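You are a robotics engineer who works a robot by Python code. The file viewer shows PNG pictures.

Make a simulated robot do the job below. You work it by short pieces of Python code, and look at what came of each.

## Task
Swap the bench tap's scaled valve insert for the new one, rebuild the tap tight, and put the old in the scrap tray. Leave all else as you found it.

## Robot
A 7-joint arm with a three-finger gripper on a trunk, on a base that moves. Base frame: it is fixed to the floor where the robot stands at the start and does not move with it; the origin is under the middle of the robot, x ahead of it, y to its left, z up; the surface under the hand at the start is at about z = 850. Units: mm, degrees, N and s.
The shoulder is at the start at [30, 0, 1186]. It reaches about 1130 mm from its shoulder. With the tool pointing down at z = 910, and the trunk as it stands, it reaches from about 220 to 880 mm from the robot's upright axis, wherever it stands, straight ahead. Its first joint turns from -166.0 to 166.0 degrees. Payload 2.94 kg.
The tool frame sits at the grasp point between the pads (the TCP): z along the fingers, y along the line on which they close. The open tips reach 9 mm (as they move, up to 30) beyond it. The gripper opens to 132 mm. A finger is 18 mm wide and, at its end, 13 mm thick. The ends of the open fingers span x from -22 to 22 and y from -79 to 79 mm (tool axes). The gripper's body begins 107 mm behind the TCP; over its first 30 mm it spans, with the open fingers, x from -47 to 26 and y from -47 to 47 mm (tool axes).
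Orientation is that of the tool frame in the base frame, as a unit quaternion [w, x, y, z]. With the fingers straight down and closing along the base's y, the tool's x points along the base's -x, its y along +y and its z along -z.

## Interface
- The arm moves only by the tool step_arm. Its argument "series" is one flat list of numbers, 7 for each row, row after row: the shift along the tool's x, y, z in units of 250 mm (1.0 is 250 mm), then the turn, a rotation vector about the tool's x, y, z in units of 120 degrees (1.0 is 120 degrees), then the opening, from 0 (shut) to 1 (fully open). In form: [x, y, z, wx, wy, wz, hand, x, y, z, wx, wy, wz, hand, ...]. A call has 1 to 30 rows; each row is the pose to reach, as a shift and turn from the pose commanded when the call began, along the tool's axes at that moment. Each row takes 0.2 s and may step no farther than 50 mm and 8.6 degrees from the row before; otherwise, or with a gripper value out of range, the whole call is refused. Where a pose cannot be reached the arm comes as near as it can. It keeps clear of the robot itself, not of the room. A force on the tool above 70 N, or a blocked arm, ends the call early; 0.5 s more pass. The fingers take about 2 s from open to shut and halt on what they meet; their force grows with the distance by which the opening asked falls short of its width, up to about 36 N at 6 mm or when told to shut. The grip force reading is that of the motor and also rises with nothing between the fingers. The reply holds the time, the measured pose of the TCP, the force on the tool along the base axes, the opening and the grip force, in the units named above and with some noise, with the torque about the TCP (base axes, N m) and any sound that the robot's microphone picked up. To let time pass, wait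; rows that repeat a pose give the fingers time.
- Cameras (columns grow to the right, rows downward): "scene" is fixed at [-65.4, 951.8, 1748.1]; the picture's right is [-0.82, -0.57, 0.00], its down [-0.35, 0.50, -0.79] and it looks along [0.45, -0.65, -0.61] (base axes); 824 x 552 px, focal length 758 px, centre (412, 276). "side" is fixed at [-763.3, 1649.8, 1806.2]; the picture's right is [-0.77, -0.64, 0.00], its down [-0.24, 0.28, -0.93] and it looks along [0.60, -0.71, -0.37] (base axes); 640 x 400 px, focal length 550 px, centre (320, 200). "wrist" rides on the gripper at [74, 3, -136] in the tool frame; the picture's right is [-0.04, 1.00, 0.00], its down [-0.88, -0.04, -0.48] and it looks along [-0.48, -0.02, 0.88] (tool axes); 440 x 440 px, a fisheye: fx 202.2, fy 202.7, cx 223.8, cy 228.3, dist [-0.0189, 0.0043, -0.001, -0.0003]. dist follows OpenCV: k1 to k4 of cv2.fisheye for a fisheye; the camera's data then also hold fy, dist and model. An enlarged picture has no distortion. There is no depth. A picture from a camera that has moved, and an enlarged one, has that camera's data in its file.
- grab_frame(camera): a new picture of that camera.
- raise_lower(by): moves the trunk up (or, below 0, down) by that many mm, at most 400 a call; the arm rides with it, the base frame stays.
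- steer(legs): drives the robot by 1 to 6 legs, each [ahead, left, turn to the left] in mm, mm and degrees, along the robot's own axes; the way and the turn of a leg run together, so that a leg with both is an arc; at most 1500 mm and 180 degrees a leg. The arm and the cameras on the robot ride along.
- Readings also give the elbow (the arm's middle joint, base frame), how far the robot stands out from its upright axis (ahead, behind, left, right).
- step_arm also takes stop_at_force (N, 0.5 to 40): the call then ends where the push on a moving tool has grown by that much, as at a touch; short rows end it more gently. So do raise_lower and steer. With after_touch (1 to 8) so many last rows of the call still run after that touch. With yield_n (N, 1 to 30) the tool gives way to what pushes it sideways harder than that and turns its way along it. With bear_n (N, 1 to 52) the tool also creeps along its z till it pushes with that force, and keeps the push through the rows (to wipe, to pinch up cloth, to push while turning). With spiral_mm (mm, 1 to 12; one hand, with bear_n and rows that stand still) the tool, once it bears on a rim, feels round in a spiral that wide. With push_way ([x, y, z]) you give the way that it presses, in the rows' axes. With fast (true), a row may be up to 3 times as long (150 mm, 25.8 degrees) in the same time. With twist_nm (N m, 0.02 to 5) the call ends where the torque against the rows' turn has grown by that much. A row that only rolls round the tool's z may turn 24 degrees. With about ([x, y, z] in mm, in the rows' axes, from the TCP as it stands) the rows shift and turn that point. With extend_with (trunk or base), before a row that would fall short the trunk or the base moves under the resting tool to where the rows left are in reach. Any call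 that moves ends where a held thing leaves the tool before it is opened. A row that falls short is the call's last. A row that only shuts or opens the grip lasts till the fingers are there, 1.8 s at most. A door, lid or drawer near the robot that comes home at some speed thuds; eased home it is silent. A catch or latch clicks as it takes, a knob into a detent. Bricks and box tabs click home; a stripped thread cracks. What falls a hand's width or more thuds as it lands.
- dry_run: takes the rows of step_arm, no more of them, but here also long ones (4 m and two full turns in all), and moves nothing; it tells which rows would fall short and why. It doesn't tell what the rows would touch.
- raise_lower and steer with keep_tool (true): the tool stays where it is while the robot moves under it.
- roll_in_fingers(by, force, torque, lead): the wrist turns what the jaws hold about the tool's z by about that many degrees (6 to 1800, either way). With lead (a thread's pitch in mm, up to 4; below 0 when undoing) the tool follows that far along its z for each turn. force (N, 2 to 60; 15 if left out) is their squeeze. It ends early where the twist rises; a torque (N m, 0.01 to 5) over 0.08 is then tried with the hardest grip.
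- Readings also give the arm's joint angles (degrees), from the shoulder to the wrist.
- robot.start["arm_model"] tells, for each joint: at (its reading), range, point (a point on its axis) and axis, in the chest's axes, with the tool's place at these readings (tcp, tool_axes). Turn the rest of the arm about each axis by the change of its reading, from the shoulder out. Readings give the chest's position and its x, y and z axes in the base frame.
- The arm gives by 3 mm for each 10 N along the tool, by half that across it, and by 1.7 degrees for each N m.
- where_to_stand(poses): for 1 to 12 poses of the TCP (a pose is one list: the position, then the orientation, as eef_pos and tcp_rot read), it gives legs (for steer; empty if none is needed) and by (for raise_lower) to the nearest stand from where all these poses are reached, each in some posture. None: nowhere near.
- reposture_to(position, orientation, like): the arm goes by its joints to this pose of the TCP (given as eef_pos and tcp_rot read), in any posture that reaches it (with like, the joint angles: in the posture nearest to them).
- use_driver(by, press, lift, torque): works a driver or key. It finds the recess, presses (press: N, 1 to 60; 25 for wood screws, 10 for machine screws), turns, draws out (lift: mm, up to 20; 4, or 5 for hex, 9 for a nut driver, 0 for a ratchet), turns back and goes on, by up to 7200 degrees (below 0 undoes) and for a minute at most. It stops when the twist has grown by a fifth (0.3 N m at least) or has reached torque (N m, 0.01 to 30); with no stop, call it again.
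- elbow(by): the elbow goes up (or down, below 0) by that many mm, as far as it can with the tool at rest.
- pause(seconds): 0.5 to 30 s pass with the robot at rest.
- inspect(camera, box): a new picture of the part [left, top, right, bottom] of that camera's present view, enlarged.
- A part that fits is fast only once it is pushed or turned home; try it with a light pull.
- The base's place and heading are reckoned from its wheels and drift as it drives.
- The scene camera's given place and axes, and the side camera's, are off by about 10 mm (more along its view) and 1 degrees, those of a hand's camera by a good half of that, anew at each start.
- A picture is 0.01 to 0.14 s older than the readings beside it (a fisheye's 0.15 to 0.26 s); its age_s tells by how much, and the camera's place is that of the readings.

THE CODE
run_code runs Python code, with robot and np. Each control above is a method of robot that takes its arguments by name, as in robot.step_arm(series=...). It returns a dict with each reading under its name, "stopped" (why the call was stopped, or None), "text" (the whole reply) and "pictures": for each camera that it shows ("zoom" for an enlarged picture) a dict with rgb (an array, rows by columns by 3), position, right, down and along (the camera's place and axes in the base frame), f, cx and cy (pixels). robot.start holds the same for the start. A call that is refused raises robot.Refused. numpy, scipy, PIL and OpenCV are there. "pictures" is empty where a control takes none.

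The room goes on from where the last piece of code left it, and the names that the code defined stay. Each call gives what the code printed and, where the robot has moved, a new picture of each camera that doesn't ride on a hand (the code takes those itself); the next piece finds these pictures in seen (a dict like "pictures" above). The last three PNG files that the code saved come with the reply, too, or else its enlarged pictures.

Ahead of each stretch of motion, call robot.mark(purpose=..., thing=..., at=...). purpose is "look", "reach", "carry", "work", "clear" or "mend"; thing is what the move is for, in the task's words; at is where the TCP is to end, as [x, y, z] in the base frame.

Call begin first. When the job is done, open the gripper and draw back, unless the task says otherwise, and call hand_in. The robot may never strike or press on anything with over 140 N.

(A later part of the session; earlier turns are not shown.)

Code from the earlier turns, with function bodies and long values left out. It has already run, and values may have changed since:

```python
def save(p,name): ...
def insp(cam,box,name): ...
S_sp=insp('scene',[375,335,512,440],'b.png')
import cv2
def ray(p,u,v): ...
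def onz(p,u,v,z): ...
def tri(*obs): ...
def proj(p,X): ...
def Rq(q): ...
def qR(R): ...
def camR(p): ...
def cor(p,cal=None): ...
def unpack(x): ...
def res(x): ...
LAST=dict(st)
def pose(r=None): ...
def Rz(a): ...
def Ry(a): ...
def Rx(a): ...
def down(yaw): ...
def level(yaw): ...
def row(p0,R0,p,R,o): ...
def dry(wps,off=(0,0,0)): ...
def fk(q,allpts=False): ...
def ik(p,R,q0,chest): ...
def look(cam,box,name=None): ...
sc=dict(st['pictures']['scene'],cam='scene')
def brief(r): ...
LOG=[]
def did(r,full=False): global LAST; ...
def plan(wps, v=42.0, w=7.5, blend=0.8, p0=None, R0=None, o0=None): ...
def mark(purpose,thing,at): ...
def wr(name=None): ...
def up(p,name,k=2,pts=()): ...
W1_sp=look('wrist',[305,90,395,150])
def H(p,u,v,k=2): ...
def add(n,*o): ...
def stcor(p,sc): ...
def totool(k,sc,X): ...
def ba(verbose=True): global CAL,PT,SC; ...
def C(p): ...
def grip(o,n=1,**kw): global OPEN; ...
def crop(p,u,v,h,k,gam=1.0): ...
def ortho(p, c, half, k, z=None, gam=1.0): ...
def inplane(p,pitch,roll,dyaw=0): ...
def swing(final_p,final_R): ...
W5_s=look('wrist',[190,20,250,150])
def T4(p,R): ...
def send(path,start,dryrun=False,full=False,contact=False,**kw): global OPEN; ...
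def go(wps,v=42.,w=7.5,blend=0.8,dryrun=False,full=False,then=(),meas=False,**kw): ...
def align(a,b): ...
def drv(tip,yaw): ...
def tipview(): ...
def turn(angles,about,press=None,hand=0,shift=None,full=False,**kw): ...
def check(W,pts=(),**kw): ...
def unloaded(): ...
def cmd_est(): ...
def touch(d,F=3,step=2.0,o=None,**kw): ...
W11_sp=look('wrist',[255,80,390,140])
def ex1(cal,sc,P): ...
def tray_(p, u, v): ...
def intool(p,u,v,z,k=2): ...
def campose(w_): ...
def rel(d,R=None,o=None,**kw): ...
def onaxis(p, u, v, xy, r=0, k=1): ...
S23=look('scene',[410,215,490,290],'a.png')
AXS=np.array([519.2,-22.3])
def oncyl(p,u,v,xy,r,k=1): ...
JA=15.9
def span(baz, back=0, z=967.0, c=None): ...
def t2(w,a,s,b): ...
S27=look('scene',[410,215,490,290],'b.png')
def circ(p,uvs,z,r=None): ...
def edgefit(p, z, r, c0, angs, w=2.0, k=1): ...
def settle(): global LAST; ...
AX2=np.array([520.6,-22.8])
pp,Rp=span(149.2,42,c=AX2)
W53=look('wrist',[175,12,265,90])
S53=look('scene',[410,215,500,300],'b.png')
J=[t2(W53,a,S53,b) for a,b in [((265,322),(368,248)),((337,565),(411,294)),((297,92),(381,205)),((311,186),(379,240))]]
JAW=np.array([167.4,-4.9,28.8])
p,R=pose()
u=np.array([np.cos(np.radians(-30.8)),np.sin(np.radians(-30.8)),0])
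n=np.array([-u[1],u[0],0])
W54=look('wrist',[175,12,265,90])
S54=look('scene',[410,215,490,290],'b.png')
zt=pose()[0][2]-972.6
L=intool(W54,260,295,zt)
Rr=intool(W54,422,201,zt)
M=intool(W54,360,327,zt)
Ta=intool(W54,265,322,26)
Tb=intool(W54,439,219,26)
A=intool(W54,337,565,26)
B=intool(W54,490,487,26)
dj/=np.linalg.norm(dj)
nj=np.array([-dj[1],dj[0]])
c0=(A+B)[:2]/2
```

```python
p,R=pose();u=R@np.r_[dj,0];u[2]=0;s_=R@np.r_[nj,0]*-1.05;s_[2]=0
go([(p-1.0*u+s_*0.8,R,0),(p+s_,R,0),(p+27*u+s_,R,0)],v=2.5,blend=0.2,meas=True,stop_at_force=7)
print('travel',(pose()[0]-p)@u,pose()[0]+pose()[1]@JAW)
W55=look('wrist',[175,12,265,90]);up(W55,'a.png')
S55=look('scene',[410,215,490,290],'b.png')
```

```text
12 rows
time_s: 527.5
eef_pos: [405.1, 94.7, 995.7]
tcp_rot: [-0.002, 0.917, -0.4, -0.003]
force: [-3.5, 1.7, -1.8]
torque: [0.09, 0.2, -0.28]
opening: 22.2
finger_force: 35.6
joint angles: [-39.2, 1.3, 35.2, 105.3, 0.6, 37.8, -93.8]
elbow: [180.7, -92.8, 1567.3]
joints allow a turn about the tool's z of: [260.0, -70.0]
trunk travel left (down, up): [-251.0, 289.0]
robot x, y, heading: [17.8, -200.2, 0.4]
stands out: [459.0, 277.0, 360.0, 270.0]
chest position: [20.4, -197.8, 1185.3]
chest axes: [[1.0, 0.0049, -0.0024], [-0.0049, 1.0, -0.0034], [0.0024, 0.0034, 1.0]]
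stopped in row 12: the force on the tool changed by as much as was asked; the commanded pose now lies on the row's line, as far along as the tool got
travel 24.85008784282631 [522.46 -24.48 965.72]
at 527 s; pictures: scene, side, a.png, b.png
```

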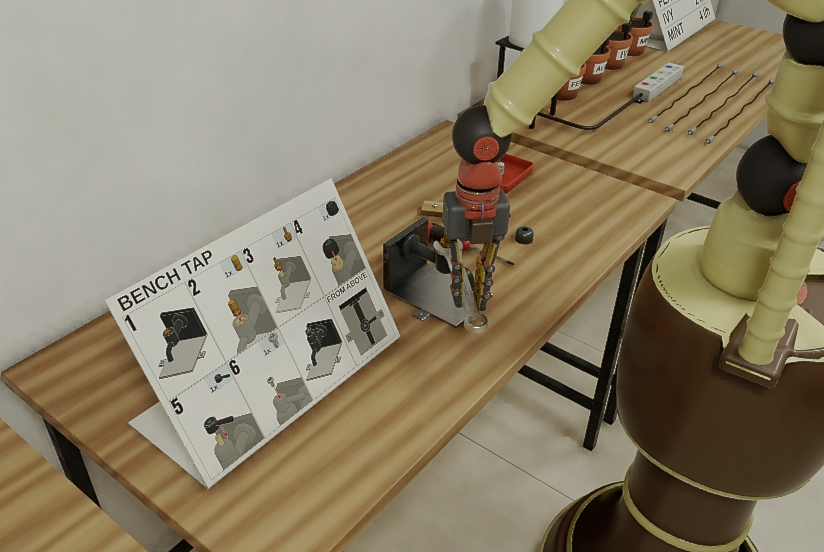

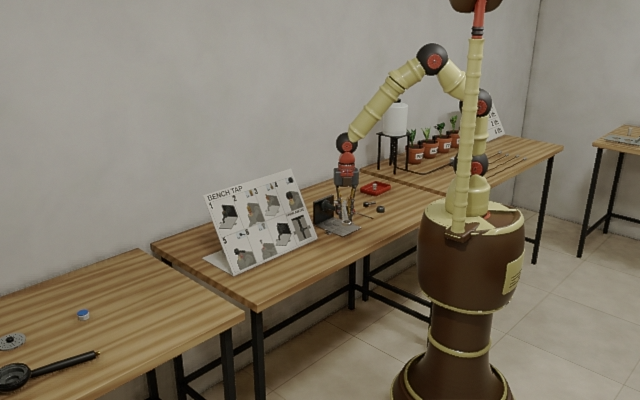

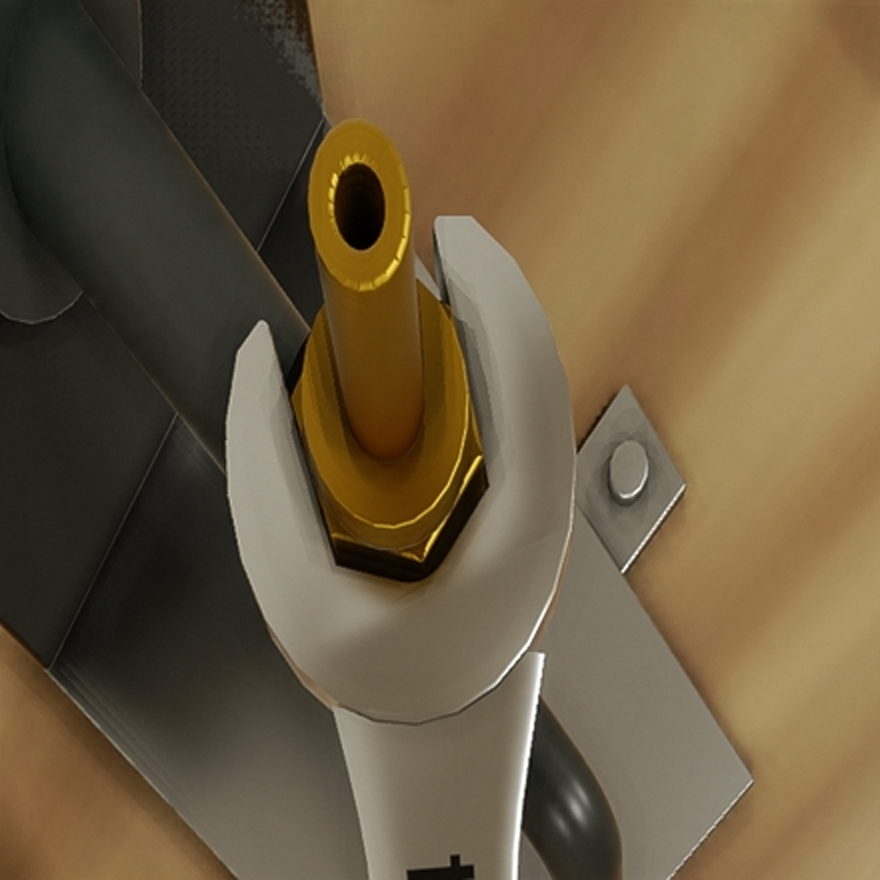

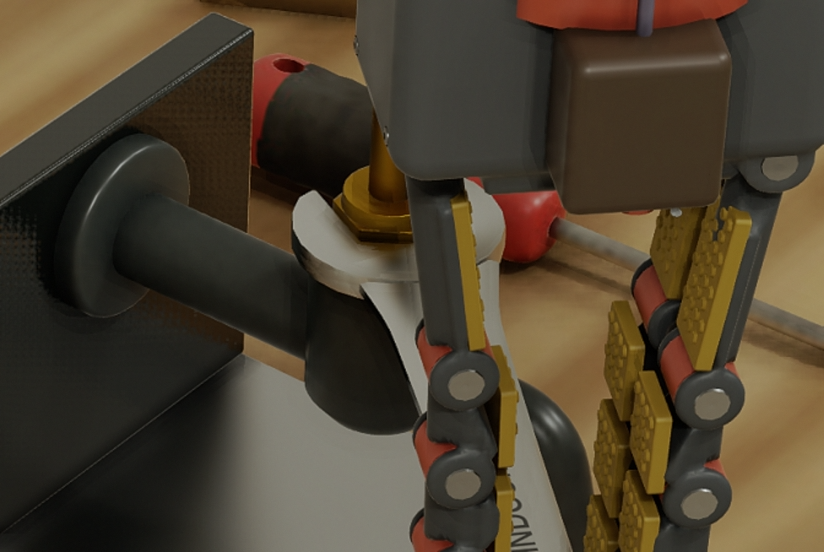

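```python
p,R=pose();mark('work','headgear',(Rz(-10)@(p-np.r_[AX2,0]))+np.r_[AX2,0])
def tq(about):
    p,R=pose();a=p+R@about;return (np.array(LAST['torque'])+np.cross((p-a)/1000,LAST['force']))[2]
r=turn([-1,-2,-3],JAW)
for i in range(4):
    if tq(JAW)>1.8 or r['stopped']: break
    r=turn([-0.75,-1.5],JAW)
W56=look('wrist',[175,12,265,90]);up(W56,'a.png')
```

```text
t 528.6 pos [410.6, 101.7, 994.5] q [-0.001, 0.907, -0.422, 0.0] F [-5.9, 2.2, -2.8] T [0.19, 0.17, -0.3] open 22.2 grip 36.1 stop None
   joints [-39.4, 2.3, 35.0, 104.1, 0.2, 38.2, -90.5]
   point [522.19 -23.14 965.57] torque about it [-0.22 -0.31  0.19] yaw z/x 65.0 -49.9
t 529.5 pos [415.0, 105.0, 996.8] q [-0.002, 0.899, -0.438, -0.003] F [-5.2, 1.0, -2.7] T [0.3, 0.09, -0.43] open 22.2 grip 35.3 stop None
   joints [-39.2, 3.0, 34.7, 103.3, 1.0, 38.8, -89.4]
   point [521.93 -23.62 966.81] torque about it [-0.08 -0.35  0.13] yaw z/x 120.3 -52.0
t 530.1 pos [419.0, 107.8, 995.4] q [-0.002, 0.893, -0.45, -0.003] F [-5.5, 0.4, -2.8] T [0.27, 0.15, -0.4] open 22.2 grip 35.7 stop None
   joints [-39.3, 3.5, 34.6, 102.7, 0.7, 39.0, -87.5]
   point [522.43 -23.65 965.41] torque about it [-0.11 -0.3   0.28] yaw z/x 119.6 -53.5
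t 530.9 pos [420.5, 110.7, 995.3] q [-0.002, 0.888, -0.46, -0.001] F [-5.6, 0.8, -1.4] T [0.19, 0.04, -0.32] open 22.2 grip 36.0 stop None
   joints [-39.4, 3.9, 34.5, 102.2, 0.3, 39.0, -85.9]
   point [521.07 -23.08 965.91] torque about it [-0.02 -0.27  0.35] yaw z/x 89.2 -54.8
t 531.6 pos [424.1, 111.6, 995.8] q [-0.001, 0.883, -0.469, -0.002] F [-4.6, 1.1, -3.4] T [0.25, 0.1, -0.34] open 22.2 grip 36.1 stop None
   joints [-39.3, 4.4, 34.3, 101.6, 0.6, 39.4, -84.9]
   point [521.82 -24.25 966.25] torque about it [-0.24 -0.37  0.18] yaw z/x 125.5 -55.9
at 532 s; pictures: scene, side, a.png
```

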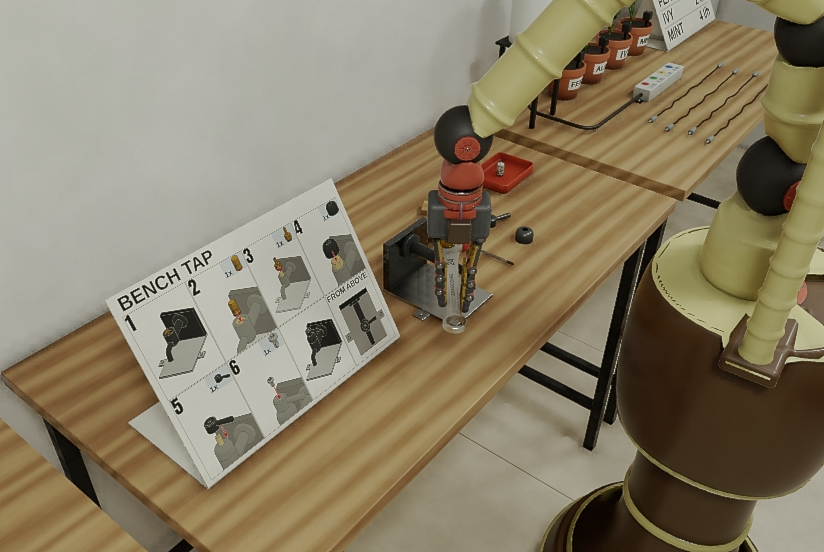

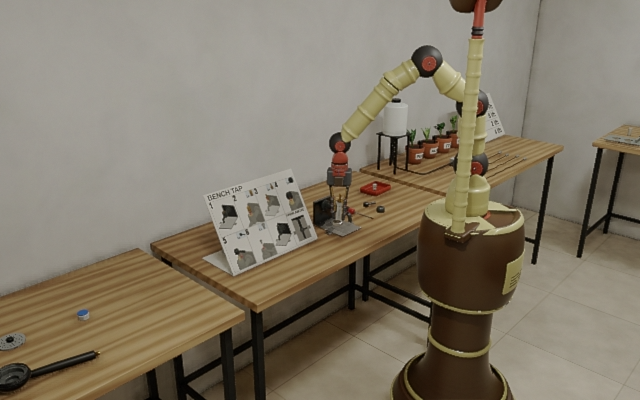

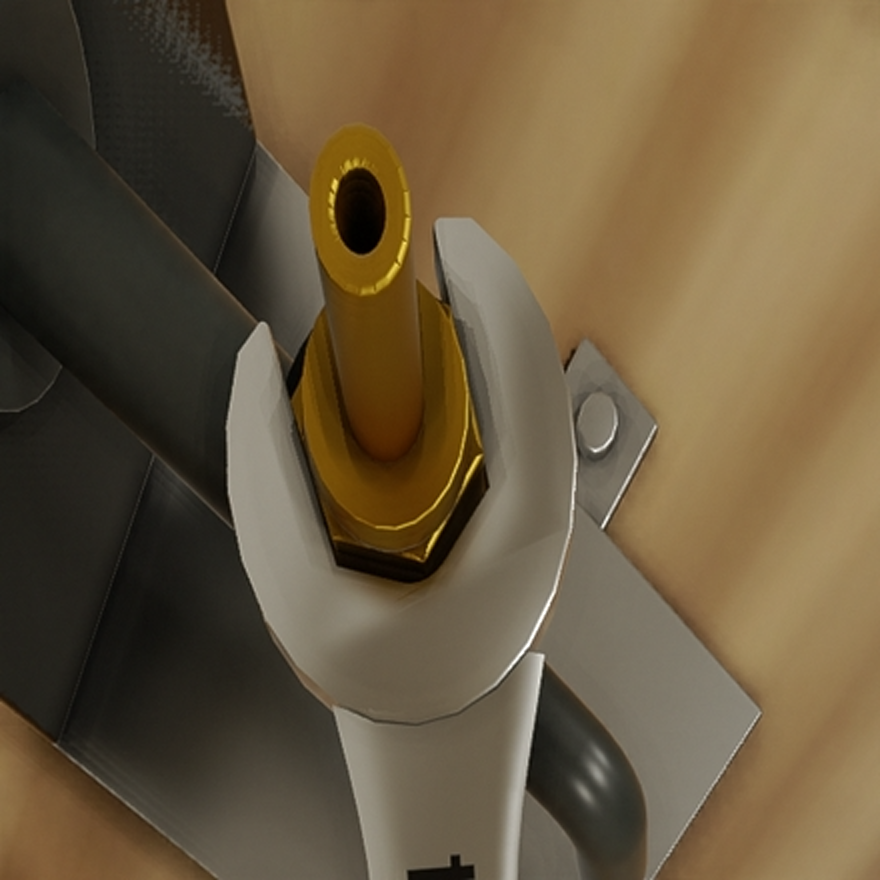

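```python
p,R=pose();mark('work','headgear',(Rz(-23)@(p-np.r_[AX2,0]))+np.r_[AX2,0])
r=turn(list(-np.arange(1,24,1.0)),JAW,stop_at_force=10,full=True)
W57=look('wrist',[175,12,265,90]);up(W57,'a.png')
S57=look('scene',[410,215,490,290],'b.png')
```

```text
time_s: 536.7
eef_pos: [486.8, 139.5, 996.3]
tcp_rot: [-0.001, 0.769, -0.64, -0.001]
force: [-4.2, -0.3, -3.5]
torque: [0.19, 0.09, -0.44]
opening: 22.2
finger_force: 36.0
joint angles: [-37.5, 12.4, 31.7, 92.1, 0.4, 43.4, -63.0]
elbow: [232.7, -58.1, 1535.0]
joints allow a turn about the tool's z of: [230.0, -100.0]
trunk travel left (down, up): [-251.0, 289.0]
robot x, y, heading: [17.8, -200.2, 0.4]
stands out: [536.0, 277.0, 403.0, 270.0]
chest position: [22.2, -197.6, 1186.3]
chest axes: [[1.0, 0.005, -0.0032], [-0.005, 1.0, -0.0035], [0.0032, 0.0035, 1.0]]
   point [522.01 -24.15 967.03] torque about it [-0.37 -0.16  0.26] yaw z/x 95.2 -79.5
at 537 s; pictures: scene, side, a.png, b.png
```

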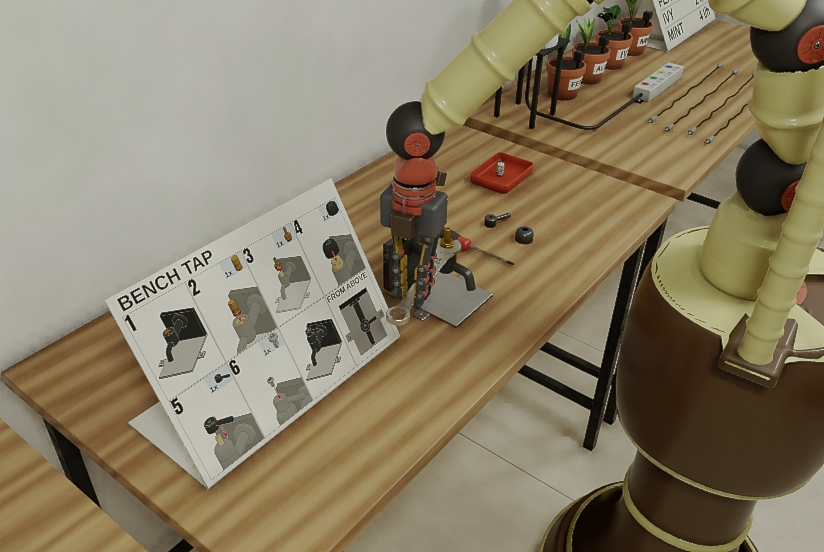

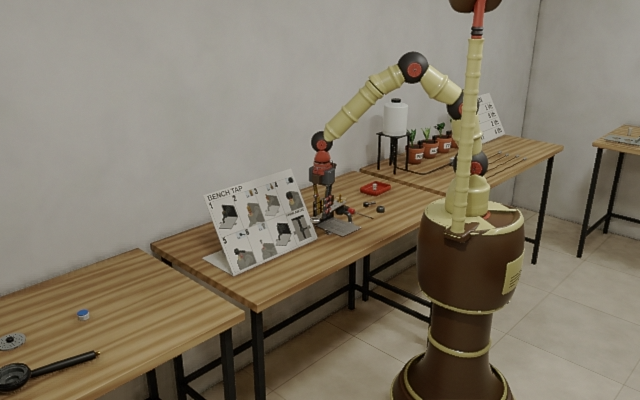

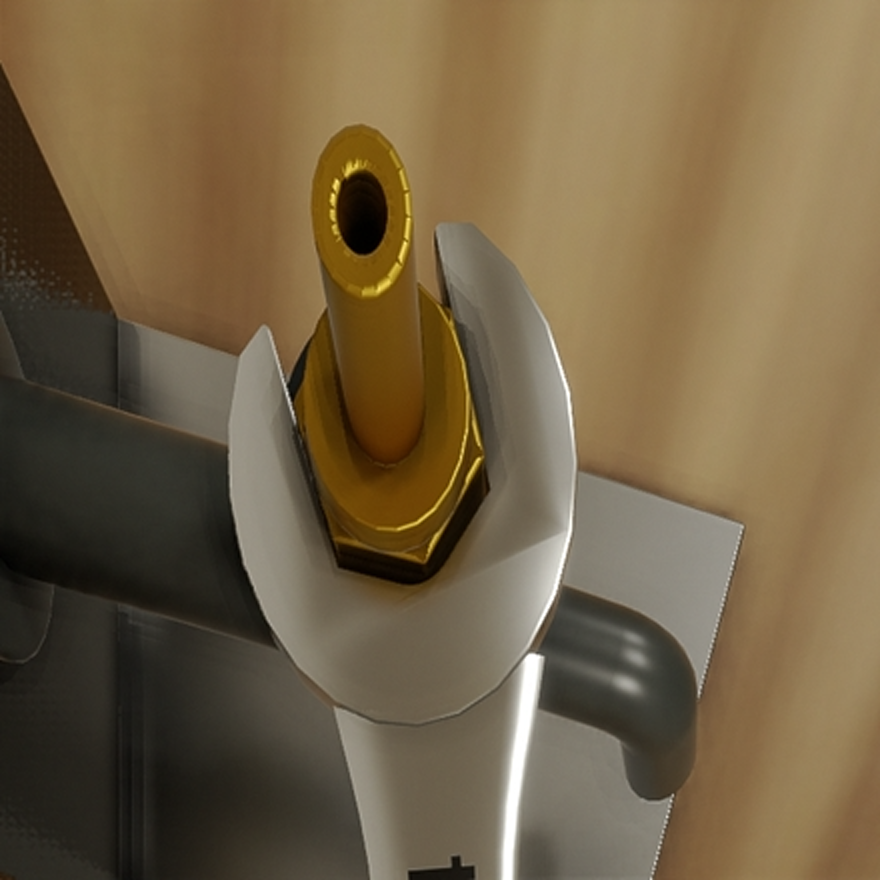

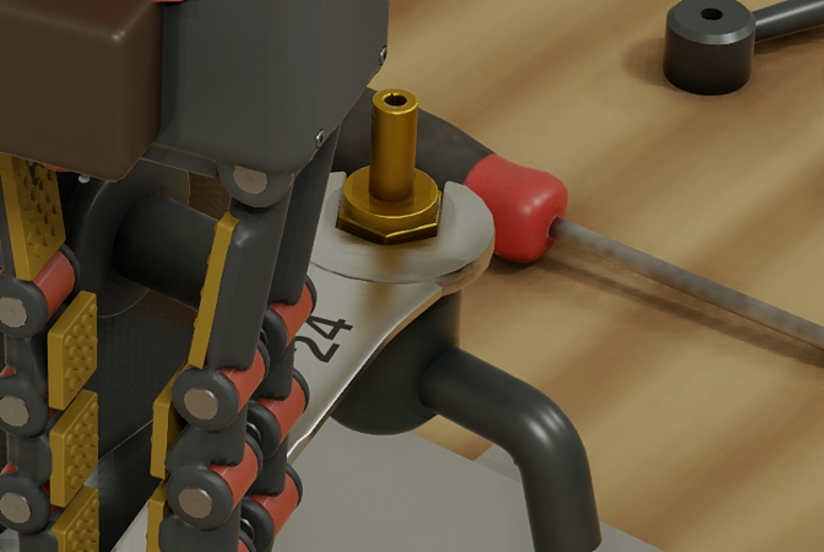

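```python
std={'time_s','eef_pos','tcp_rot','force','torque','opening','finger_force','joint angles','elbow','joints allow a turn about the tool\'s z of','trunk travel left (down, up)','robot x, y, heading','stands out','chest position','chest axes','mean force'}
for r_ in LOG:
    ex=[l for l in r_['text'].split('\n') if l.split(':')[0] not in std and not l.startswith('stopped in row')]
    if ex: print(r_['time_s'],ex)
r=robot.pause(seconds=1.0);LAST=r;print(r['text'])
p,R=pose();a=p+R@JAW;print((np.array(r['torque'])+np.cross((p-a)/1000,r['mean force'])))
Sx=look('scene',[410,215,490,290])
def shift(a,b,box):
    u0,v0,u1,v1=box;A=cv2.cvtColor(a['rgb'],cv2.COLOR_RGB2GRAY).astype(np.float32)[v0:v1,u0:u1];B=cv2.cvtColor(b['rgb'],cv2.COLOR_RGB2GRAY).astype(np.float32)[v0:v1,u0:u1]
    M=np.eye(2,3,dtype=np.float32);cc,M=cv2.findTransformECC(A,B,M,cv2.MOTION_TRANSLATION);return round(cc,3),M[:,2]
print(shift(S23,Sx,(378,88,415,125)),shift(S27,Sx,(378,88,415,125)),shift(S23,S54,(378,88,410,125)))
```

```text
106.3 ['fingers rolled: -1070.0', 'strokes: 7']
158.4 ['fingers rolled: -720.0', 'strokes: 5', 'stopped: it has come off its thread and is still held']
292.5 ['fingers rolled: -881.0', 'strokes: 7']
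347.4 ['fingers rolled: -720.0', 'strokes: 5', 'stopped: it has come off its thread and is still held']
462.3 ['fingers rolled: 910.0', 'strokes: 6']
511.7 ['fingers rolled: 319.0', 'strokes: 6', 'stopped: it turns too hard, or the strokes slip, at about 0.41 N m']
time_s: 537.7
eef_pos: [487.1, 139.6, 996.5]
tcp_rot: [-0.002, 0.768, -0.64, -0.002]
force: [-4.3, -0.7, -3.0]
mean force: [-4.29, -0.15, -2.98]
torque: [0.16, 0.14, -0.47]
opening: 22.2
finger_force: 35.9
joint angles: [-37.5, 12.4, 31.7, 92.1, 0.4, 43.4, -63.0]
elbow: [232.7, -58.1, 1535.0]
trunk travel left (down, up): [-251.0, 289.0]
robot x, y, heading: [17.8, -200.2, 0.4]
stands out: [537.0, 277.0, 403.0, 270.0]
chest position: [22.4, -197.6, 1186.3]
chest axes: [[1.0, 0.005, -0.0034], [-0.005, 1.0, -0.0035], [0.0033, 0.0035, 1.0]]
[-0.32 -0.09  0.24]
(0.979, array([0.05, 0.13], dtype=float32)) (0.988, array([-0.12,  0.18], dtype=float32)) (0.953, array([-0.12, -0.29], dtype=float32))
at 538 s; pictures: scene, side, 312_zoom.png
```

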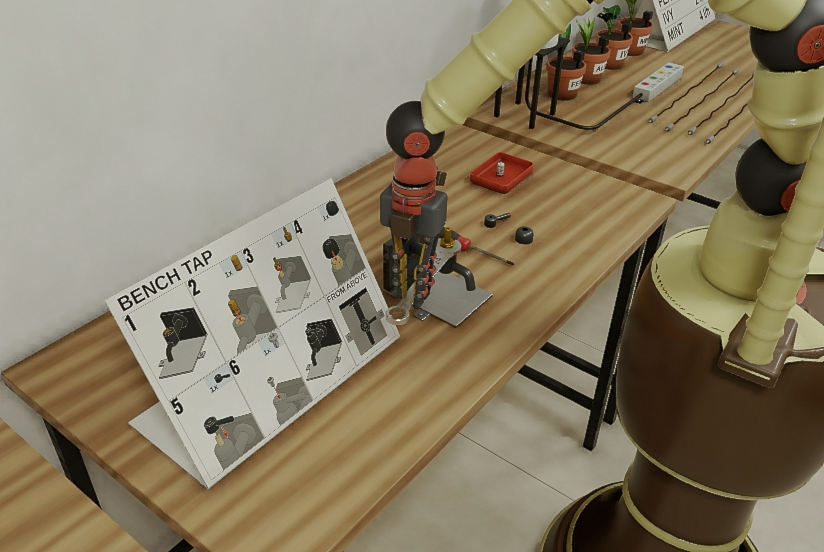

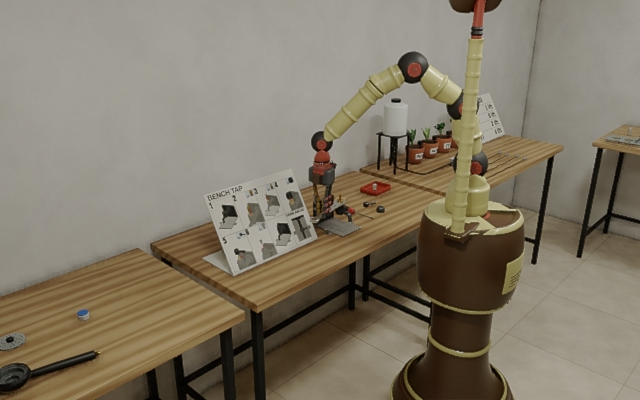

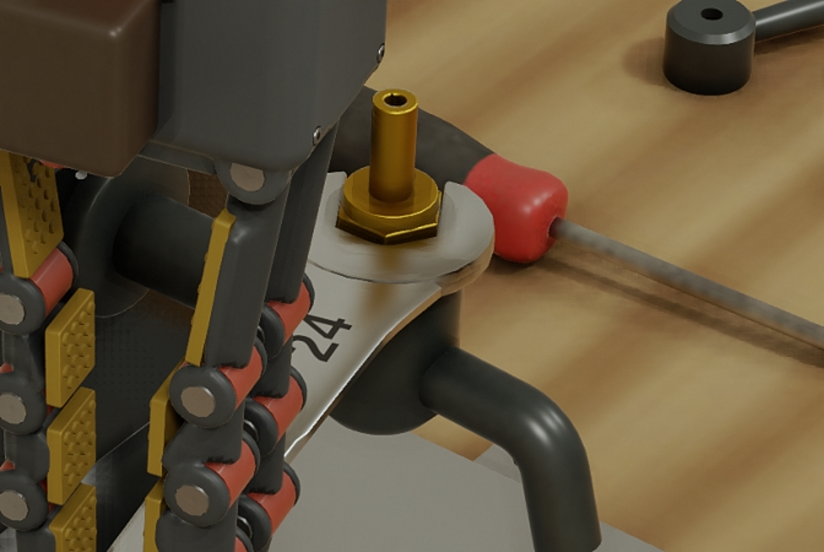

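```python
Sc=look('scene',[300,150,437,242],'a.png')
TR=tri((C(W5_s),828/2,762/2),(cor(sc),332,179));BR=tri((C(W11_sp),119/2,831/2),(cor(S_sp),185,8),(C(W1_sp),165/2,840/2))
print(TR,BR)
BL=onz(cor(sc),207,487,849);print(BL)
nrm=np.cross(BL-BR[0],TR[0]-BR[0]);nrm/=np.linalg.norm(nrm);print(nrm)
if nrm[0]>0: nrm=-nrm
p,R=pose();a=p+R@JAW
pts={'ring':[-57,0,33],'thumb':[-9,-25,30],'thumb knuckle':[-9,-36,-55],'body':[-47,-47,-107],'wrist':[0,-55,-268]}
for d in (0,-5,-10,-15,-20):
    Rr=Rz(d);out=[]
    for k,t in pts.items():
        X=a+Rr@(p+R@np.array(t,float)-a);out.append((k,round(float((X-BR[0])@nrm)-(19 if k=='ring' else 0)),X.round(0)))
    print(d,out)
```

```text
(array([ 666.69,  112.12, 1114.25]), [0.7, 0.7]) (array([518.28, 122.92, 853.24]), [0.4, 0.8, 0.6])
[555.09 542.25 849.  ]
[ 0.87 -0.08 -0.5 ]
0 [('ring', 78, array([477., 196., 964.])), ('thumb', 66, array([510., 153., 967.])), ('thumb knuckle', 98, array([ 521.,  155., 1052.])), ('body', 124, array([ 525.,  194., 1104.])), ('wrist', 186, array([ 541.,  148., 1265.]))]
-5 [('ring', 61, array([496., 199., 964.])), ('thumb', 52, array([526., 154., 967.])), ('thumb knuckle', 85, array([ 536.,  154., 1052.])), ('body', 108, array([ 544.,  193., 1104.])), ('wrist', 173, array([ 556.,  146., 1265.]))]
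-10 [('ring', 44, array([516., 200., 964.])), ('thumb', 39, array([541., 153., 967.])), ('thumb knuckle', 71, array([ 552.,  152., 1052.])), ('body', 91, array([ 563.,  190., 1104.])), ('wrist', 160, array([ 571.,  142., 1265.]))]
-15 [('ring', 27, array([535., 200., 964.])), ('thumb', 25, array([556., 150., 967.])), ('thumb knuckle', 58, array([ 567.,  149., 1052.])), ('body', 75, array([ 581.,  186., 1104.])), ('wrist', 147, array([ 585.,  137., 1265.]))]
-20 [('ring', 10, array([555., 198., 964.])), ('thumb', 12, array([571., 147., 967.])), ('thumb knuckle', 45, array([ 582.,  144., 1052.])), ('body', 59, array([ 599.,  180., 1104.])), ('wrist', 134, array([ 599.,  131., 1265.]))]
at 538 s; pictures: a.png
```

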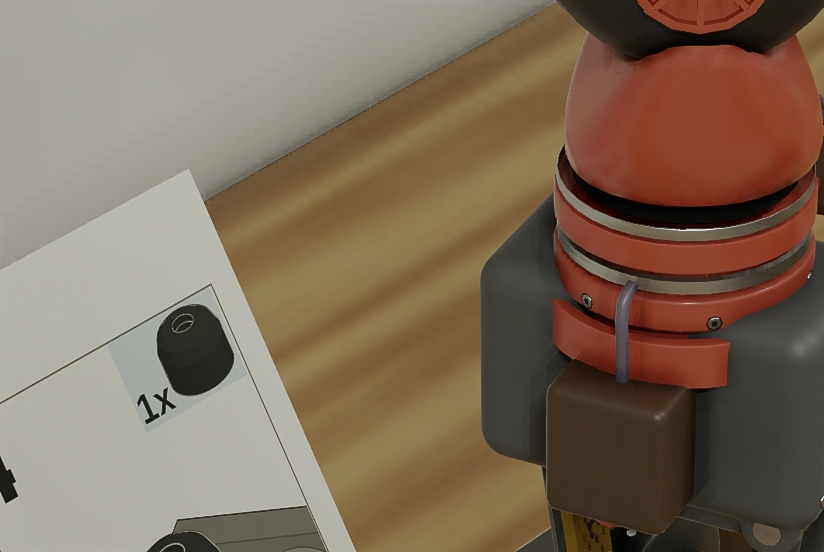

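```python
def tqm(about):
    p,R=pose();a=p+R@about;F=LAST.get('mean force',LAST['force']);return (np.array(LAST['torque'])+np.cross((p-a)/1000,F))[2]
p,R=pose();mark('work','headgear',(Rz(-15)@(p-np.r_[AX2,0]))+np.r_[AX2,0])
r=turn(list(-np.arange(0.75,15.1,0.75))+[-15,-15,-15],JAW,stop_at_force=6,full=True);print(tqm(JAW))
W58=look('wrist',[175,12,265,90]);up(W58,'a.png')
S58=look('scene',[410,215,490,290],'b.png');print(shift(S23,S58,(378,88,415,125)))
```

```text
time_s: 542.4
eef_pos: [528.7, 143.3, 996.7]
tcp_rot: [0.003, -0.68, 0.733, 0.002]
force: [-5.2, -1.4, -3.4]
mean force: [-5.33, -1.61, -2.6]
torque: [0.09, 0.12, -0.48]
opening: 22.2
finger_force: 35.9
joint angles: [-35.3, 17.0, 30.0, 86.7, 0.3, 45.9, -50.4]
elbow: [258.0, -50.8, 1523.2]
joints allow a turn about the tool's z of: [220.0, -120.0]
trunk travel left (down, up): [-251.0, 289.0]
robot x, y, heading: [17.8, -200.2, 0.4]
stands out: [578.0, 277.0, 405.0, 270.0]
chest position: [22.7, -197.9, 1186.3]
chest axes: [[1.0, 0.0049, -0.0036], [-0.0049, 1.0, -0.0033], [0.0036, 0.0033, 1.0]]
   point [521.1  -23.79 966.71] torque about it [-0.44 -0.01  0.38] yaw z/x 76.5 -94.3
0.39834888268904134
(0.972, array([0.07, 0.16], dtype=float32))
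at 542 s; pictures: scene, side, a.png, b.png
```

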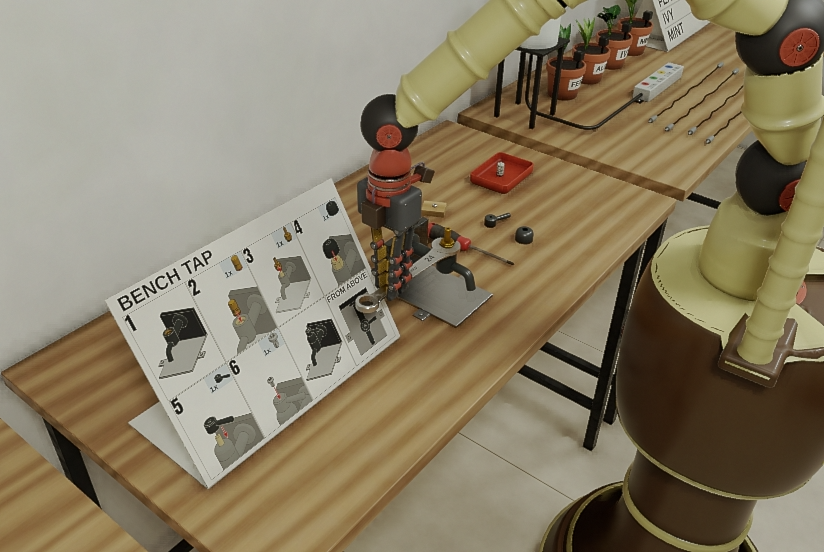

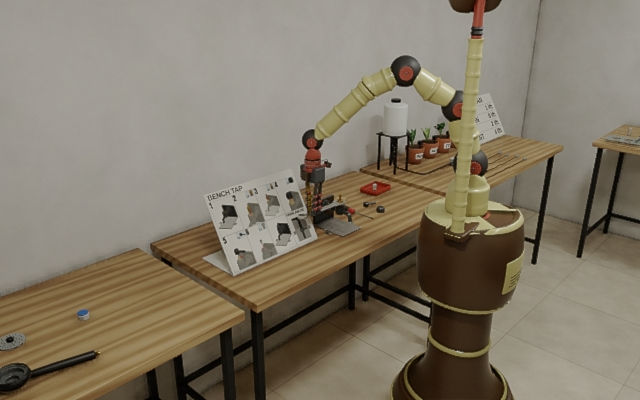

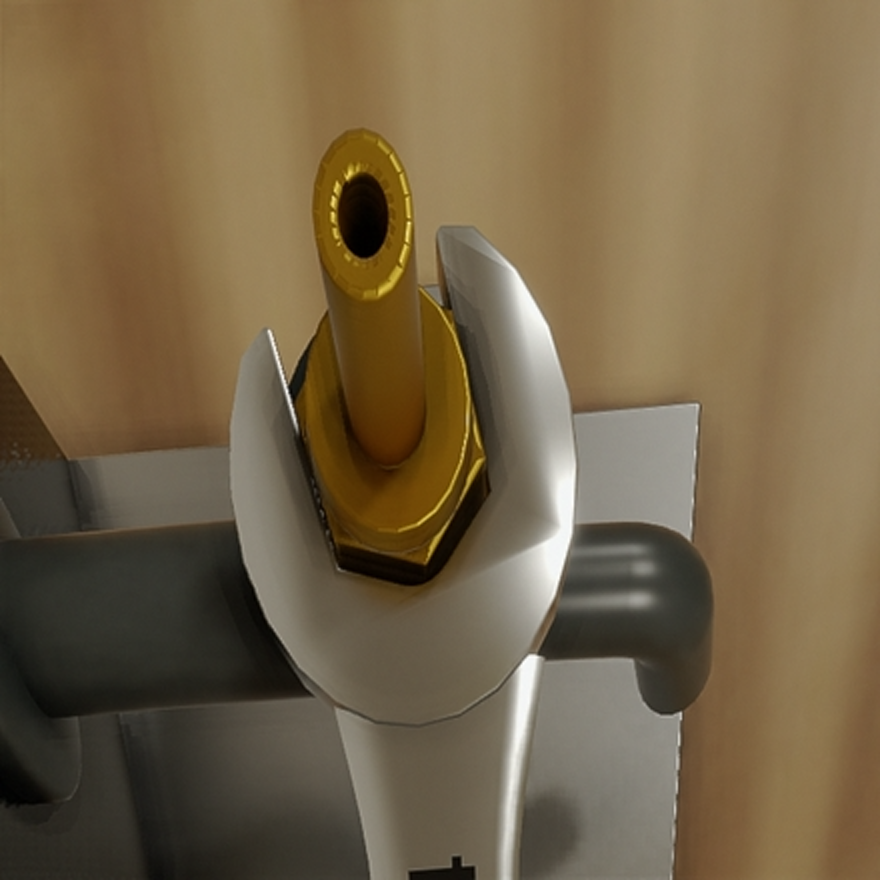

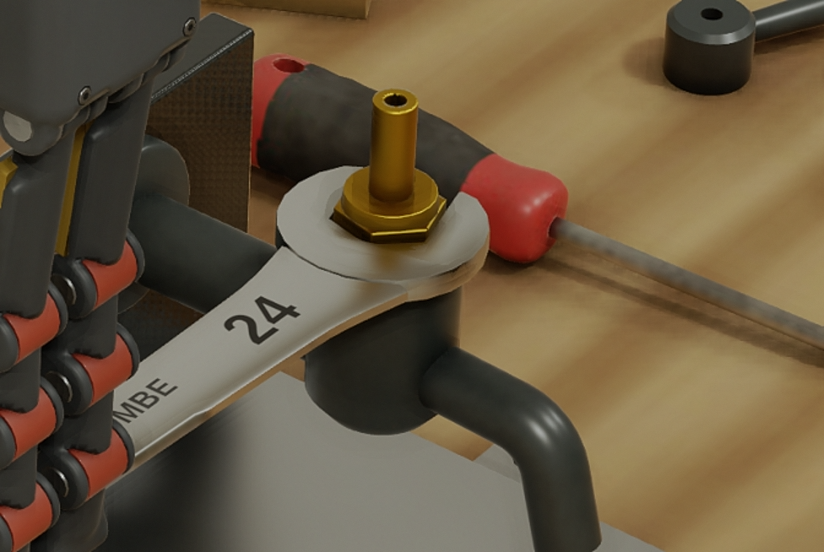

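```python
print([oncyl(S58,*uv,AXS,13.8) for uv in [(369,233),(429,229)]])
AX3=np.array([521.8,-23.8]);p,R=pose();baz=np.degrees(np.arctan2(R[1,0],R[0,0]))+180+JA;print(baz)
u=np.array([np.cos(np.radians(baz+1)),np.sin(np.radians(baz+1)),0])
W=[(p+10*u,Rz(1)@R,0,7),(p+32*u,Rz(1)@R,0,14)]+[(*span(a,36,967.3,c=AX3),0,28) for a in (110,122,135,148,158)]+[(*span(163.3,32,967.3,c=AX3),0,16)]
mark('work','headgear',W[-1][0])
go(W,blend=0.6)
settle()
W59=look('wrist',[175,12,265,90]);up(W59,'a.png')
S59=look('scene',[410,215,490,290],'b.png')
```

```text
[(array([516.72,  -8.72, 972.31]), np.float64(100.4)), (array([505.87, -18.72, 972.37]), np.float64(165.0))]
101.60405108530284
14 rows
t 545.6 pos [347.0, 74.4, 995.8] q [0.001, 0.958, -0.286, -0.003] F [-0.6, -0.5, -3.4] T [0.05, 0.16, 0.0] open 22.2 grip 35.4 stop None
   joints [-42.1, -5.4, 36.9, 113.1, 0.4, 35.5, -104.6]
   err [-0.48  2.94 -0.3 ] [-0.01  0.36 -0.64]
t 546.1 pos [346.7, 72.5, 995.4] q [0.0, 0.959, -0.282, 0.001] F [-0.3, 0.1, -2.8] T [0.13, 0.14, 0.0] open 22.2 grip 36.2 stop None
   joints [-42.2, -5.8, 37.1, 113.5, -0.1, 35.0, -104.6]
at 546 s; pictures: scene, side, a.png, b.png
```

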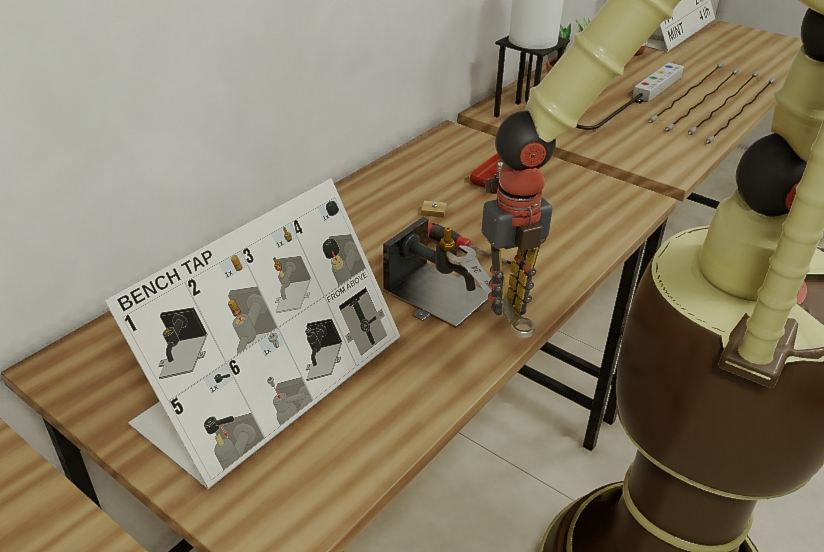

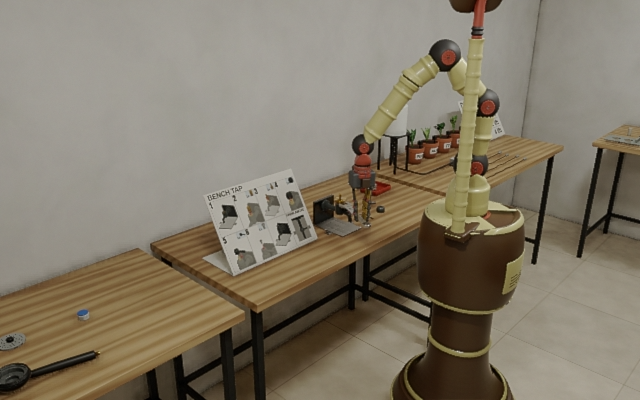

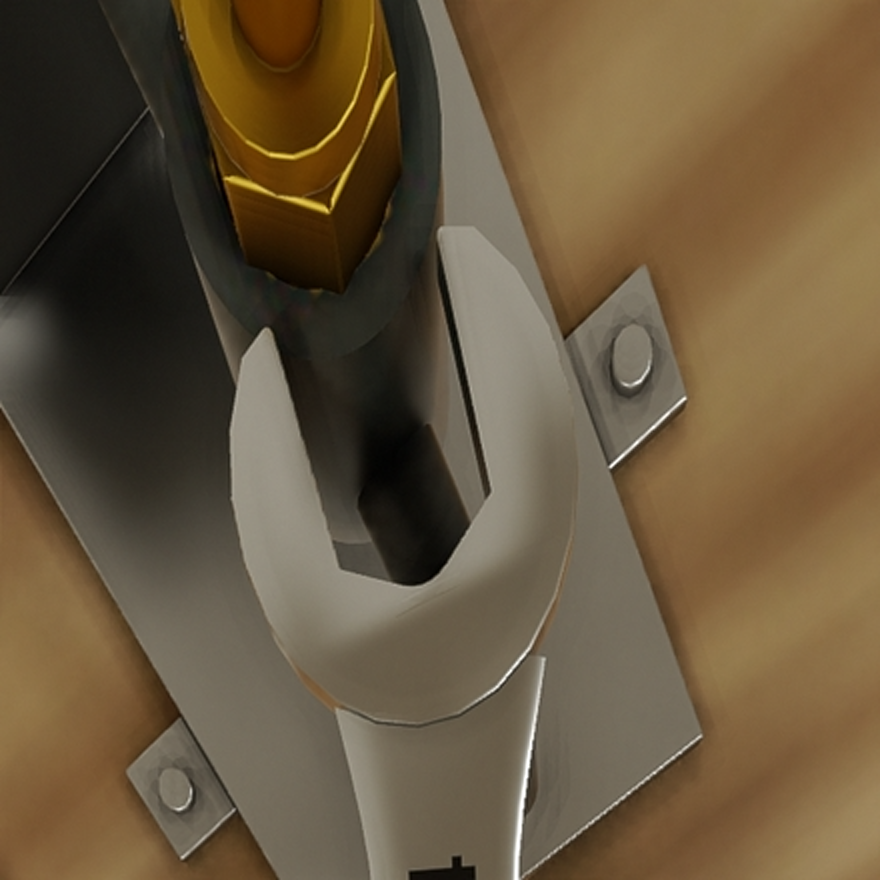

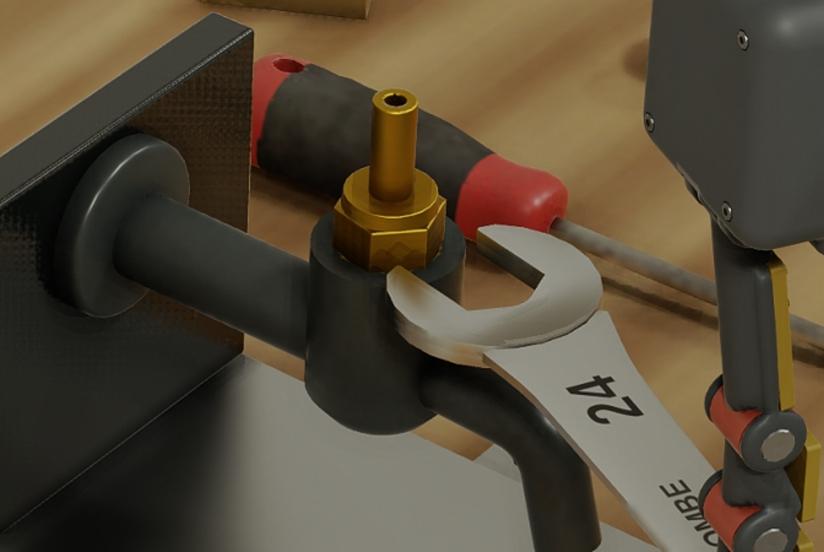

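```python
def jawline(w,Lp,Rp_,Mp,Tap,Tbp,Ap,Bp):
    zt=pose()[0][2]-972.6
    L,Rr,M=[intool(w,*q,zt) for q in (Lp,Rp_,Mp)];Ta,Tb,A,B=[intool(w,*q,26) for q in (Tap,Tbp,Ap,Bp)]
    dj=(Ta-A+Tb-B)[:2];dj/=np.linalg.norm(dj);nj=np.array([-dj[1],dj[0]]);c0=(A+B)[:2]/2
    o={nm:((X[:2]-c0)@dj,(X[:2]-c0)@nj) for nm,X in dict(L=L,R=Rr,M=M).items()};print({k:np.round(v,2) for k,v in o.items()})
    return dj,nj,(o['L'][1]+o['R'][1]+o['M'][1])/3,(o['L'][0]+o['R'][0])/2
dj,nj,side,dist=jawline(W59,(225,178),(396,73),(331,212),(269,329),(441,230),(340,569),(491,490));print(side,dist)
p,R=pose();u=R@np.r_[dj,0];u[2]=0;s_=R@np.r_[nj,0]*side;s_[2]=0
go([(p+5*u+s_,R,0),(p+(dist+2.5)*u+s_,R,0)],v=3,blend=0.3,meas=True,stop_at_force=6)
print('travel',(pose()[0]-p)@u,pose()[0]+pose()[1]@JAW)
W60=look('wrist',[175,12,265,90]);up(W60,'a.png')
```

```text
{'L': array([ 35.69, -13.19]), 'R': array([35.86, 10.92]), 'M': array([28.83, -1.  ])}
-1.0882265797815334 35.77845821401061
14 rows
time_s: 549.3
eef_pos: [379.2, 64.9, 995.7]
tcp_rot: [0.002, 0.959, -0.284, -0.003]
force: [-0.8, -0.2, -3.4]
torque: [0.06, 0.23, -0.18]
opening: 22.2
finger_force: 35.7
joint angles: [-38.3, -3.2, 36.5, 110.6, 0.4, 36.2, -108.8]
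elbow: [162.7, -112.6, 1574.5]
joints allow a turn about the tool's z of: [280.0, -60.0]
trunk travel left (down, up): [-251.0, 289.0]
robot x, y, heading: [17.8, -200.2, 0.4]
stands out: [448.0, 277.0, 329.0, 270.0]
chest position: [20.6, -199.2, 1186.0]
chest axes: [[1.0, 0.0048, -0.0029], [-0.0048, 1.0, -0.0026], [0.0029, 0.0026, 1.0]]
stopped in row 14: the force on the tool changed by as much as was asked; the commanded pose now lies on the row's line, as far along as the tool got
travel 33.310687229561964 [522.07 -22.21 966.1 ]
at 549 s; pictures: scene, side, a.png
```

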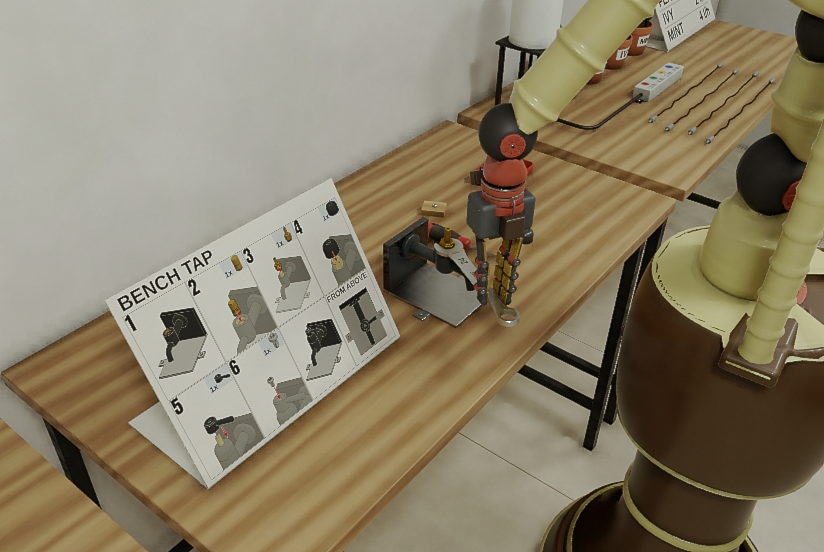

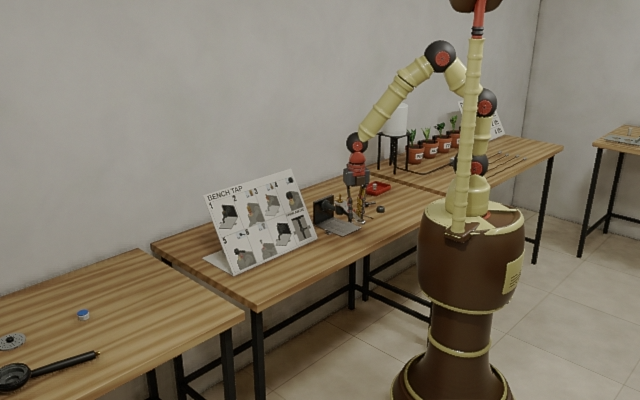

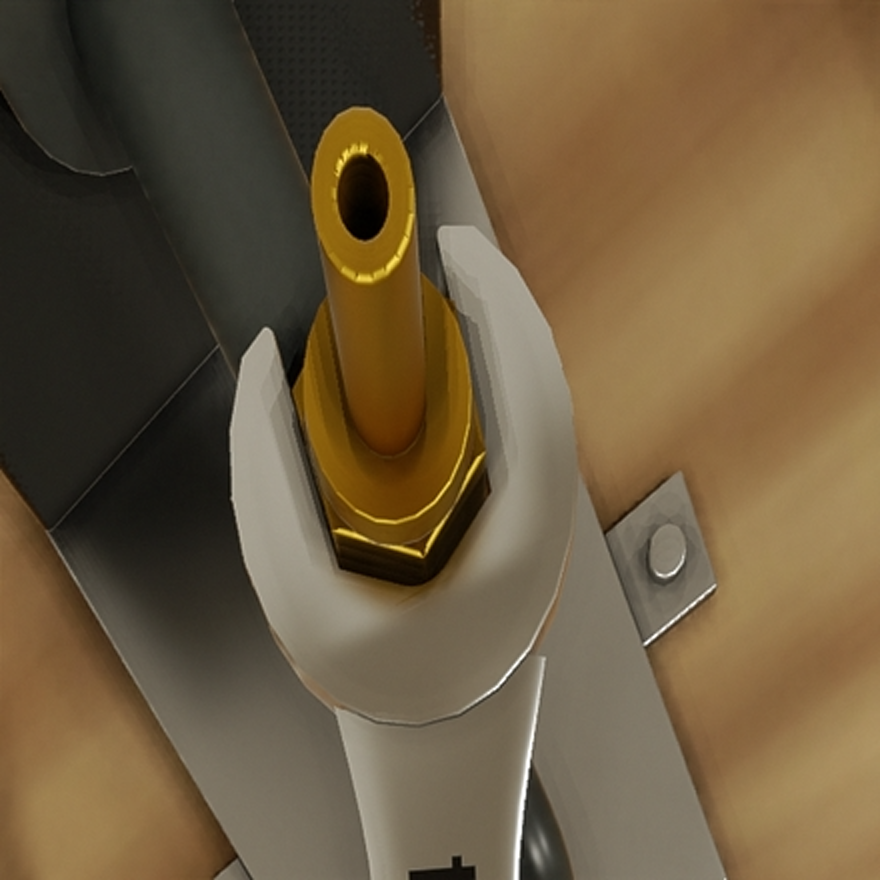

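```python
p,R=pose();mark('work','headgear',(Rz(-16)@(p-np.r_[AX2,0]))+np.r_[AX2,0])
r=turn(list(-np.arange(1,16.1,1))+[-16,-16,-16],JAW,stop_at_force=9,full=True);print(tqm(JAW))
S61=look('scene',[410,215,490,290],'b.png');print(shift(S23,S61,(378,88,410,125)))
W61=look('wrist',[175,12,265,90]);up(W61,'a.png')
```

```text
time_s: 553.1
eef_pos: [401.6, 92.9, 993.8]
tcp_rot: [0.004, 0.92, -0.391, 0.0]
force: [-2.5, -2.1, -1.1]
torque: [0.08, 0.08, 0.03]
opening: 22.2
finger_force: 35.9
joint angles: [-39.6, 1.1, 35.5, 105.5, -0.3, 38.0, -93.8]
elbow: [180.3, -93.2, 1567.3]
joints allow a turn about the tool's z of: [260.0, -70.0]
trunk travel left (down, up): [-251.0, 289.0]
robot x, y, heading: [17.8, -200.2, 0.4]
stands out: [457.0, 277.0, 360.0, 270.0]
chest position: [20.4, -199.3, 1186.1]
chest axes: [[1.0, 0.0049, -0.0027], [-0.005, 1.0, -0.0024], [0.0027, 0.0025, 1.0]]
stopped in row 16: the force on the tool changed by as much as was asked; the commanded pose now lies on the row's line, as far along as the tool got
   point [521.22 -24.43 965.49] torque about it [ 0.01 -0.12  0.57] yaw z/x -113.0 -46.1
0.5745220973444332
(0.191, array([-3.92, -2.35], dtype=float32))
at 553 s; pictures: scene, side, b.png, a.png
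```

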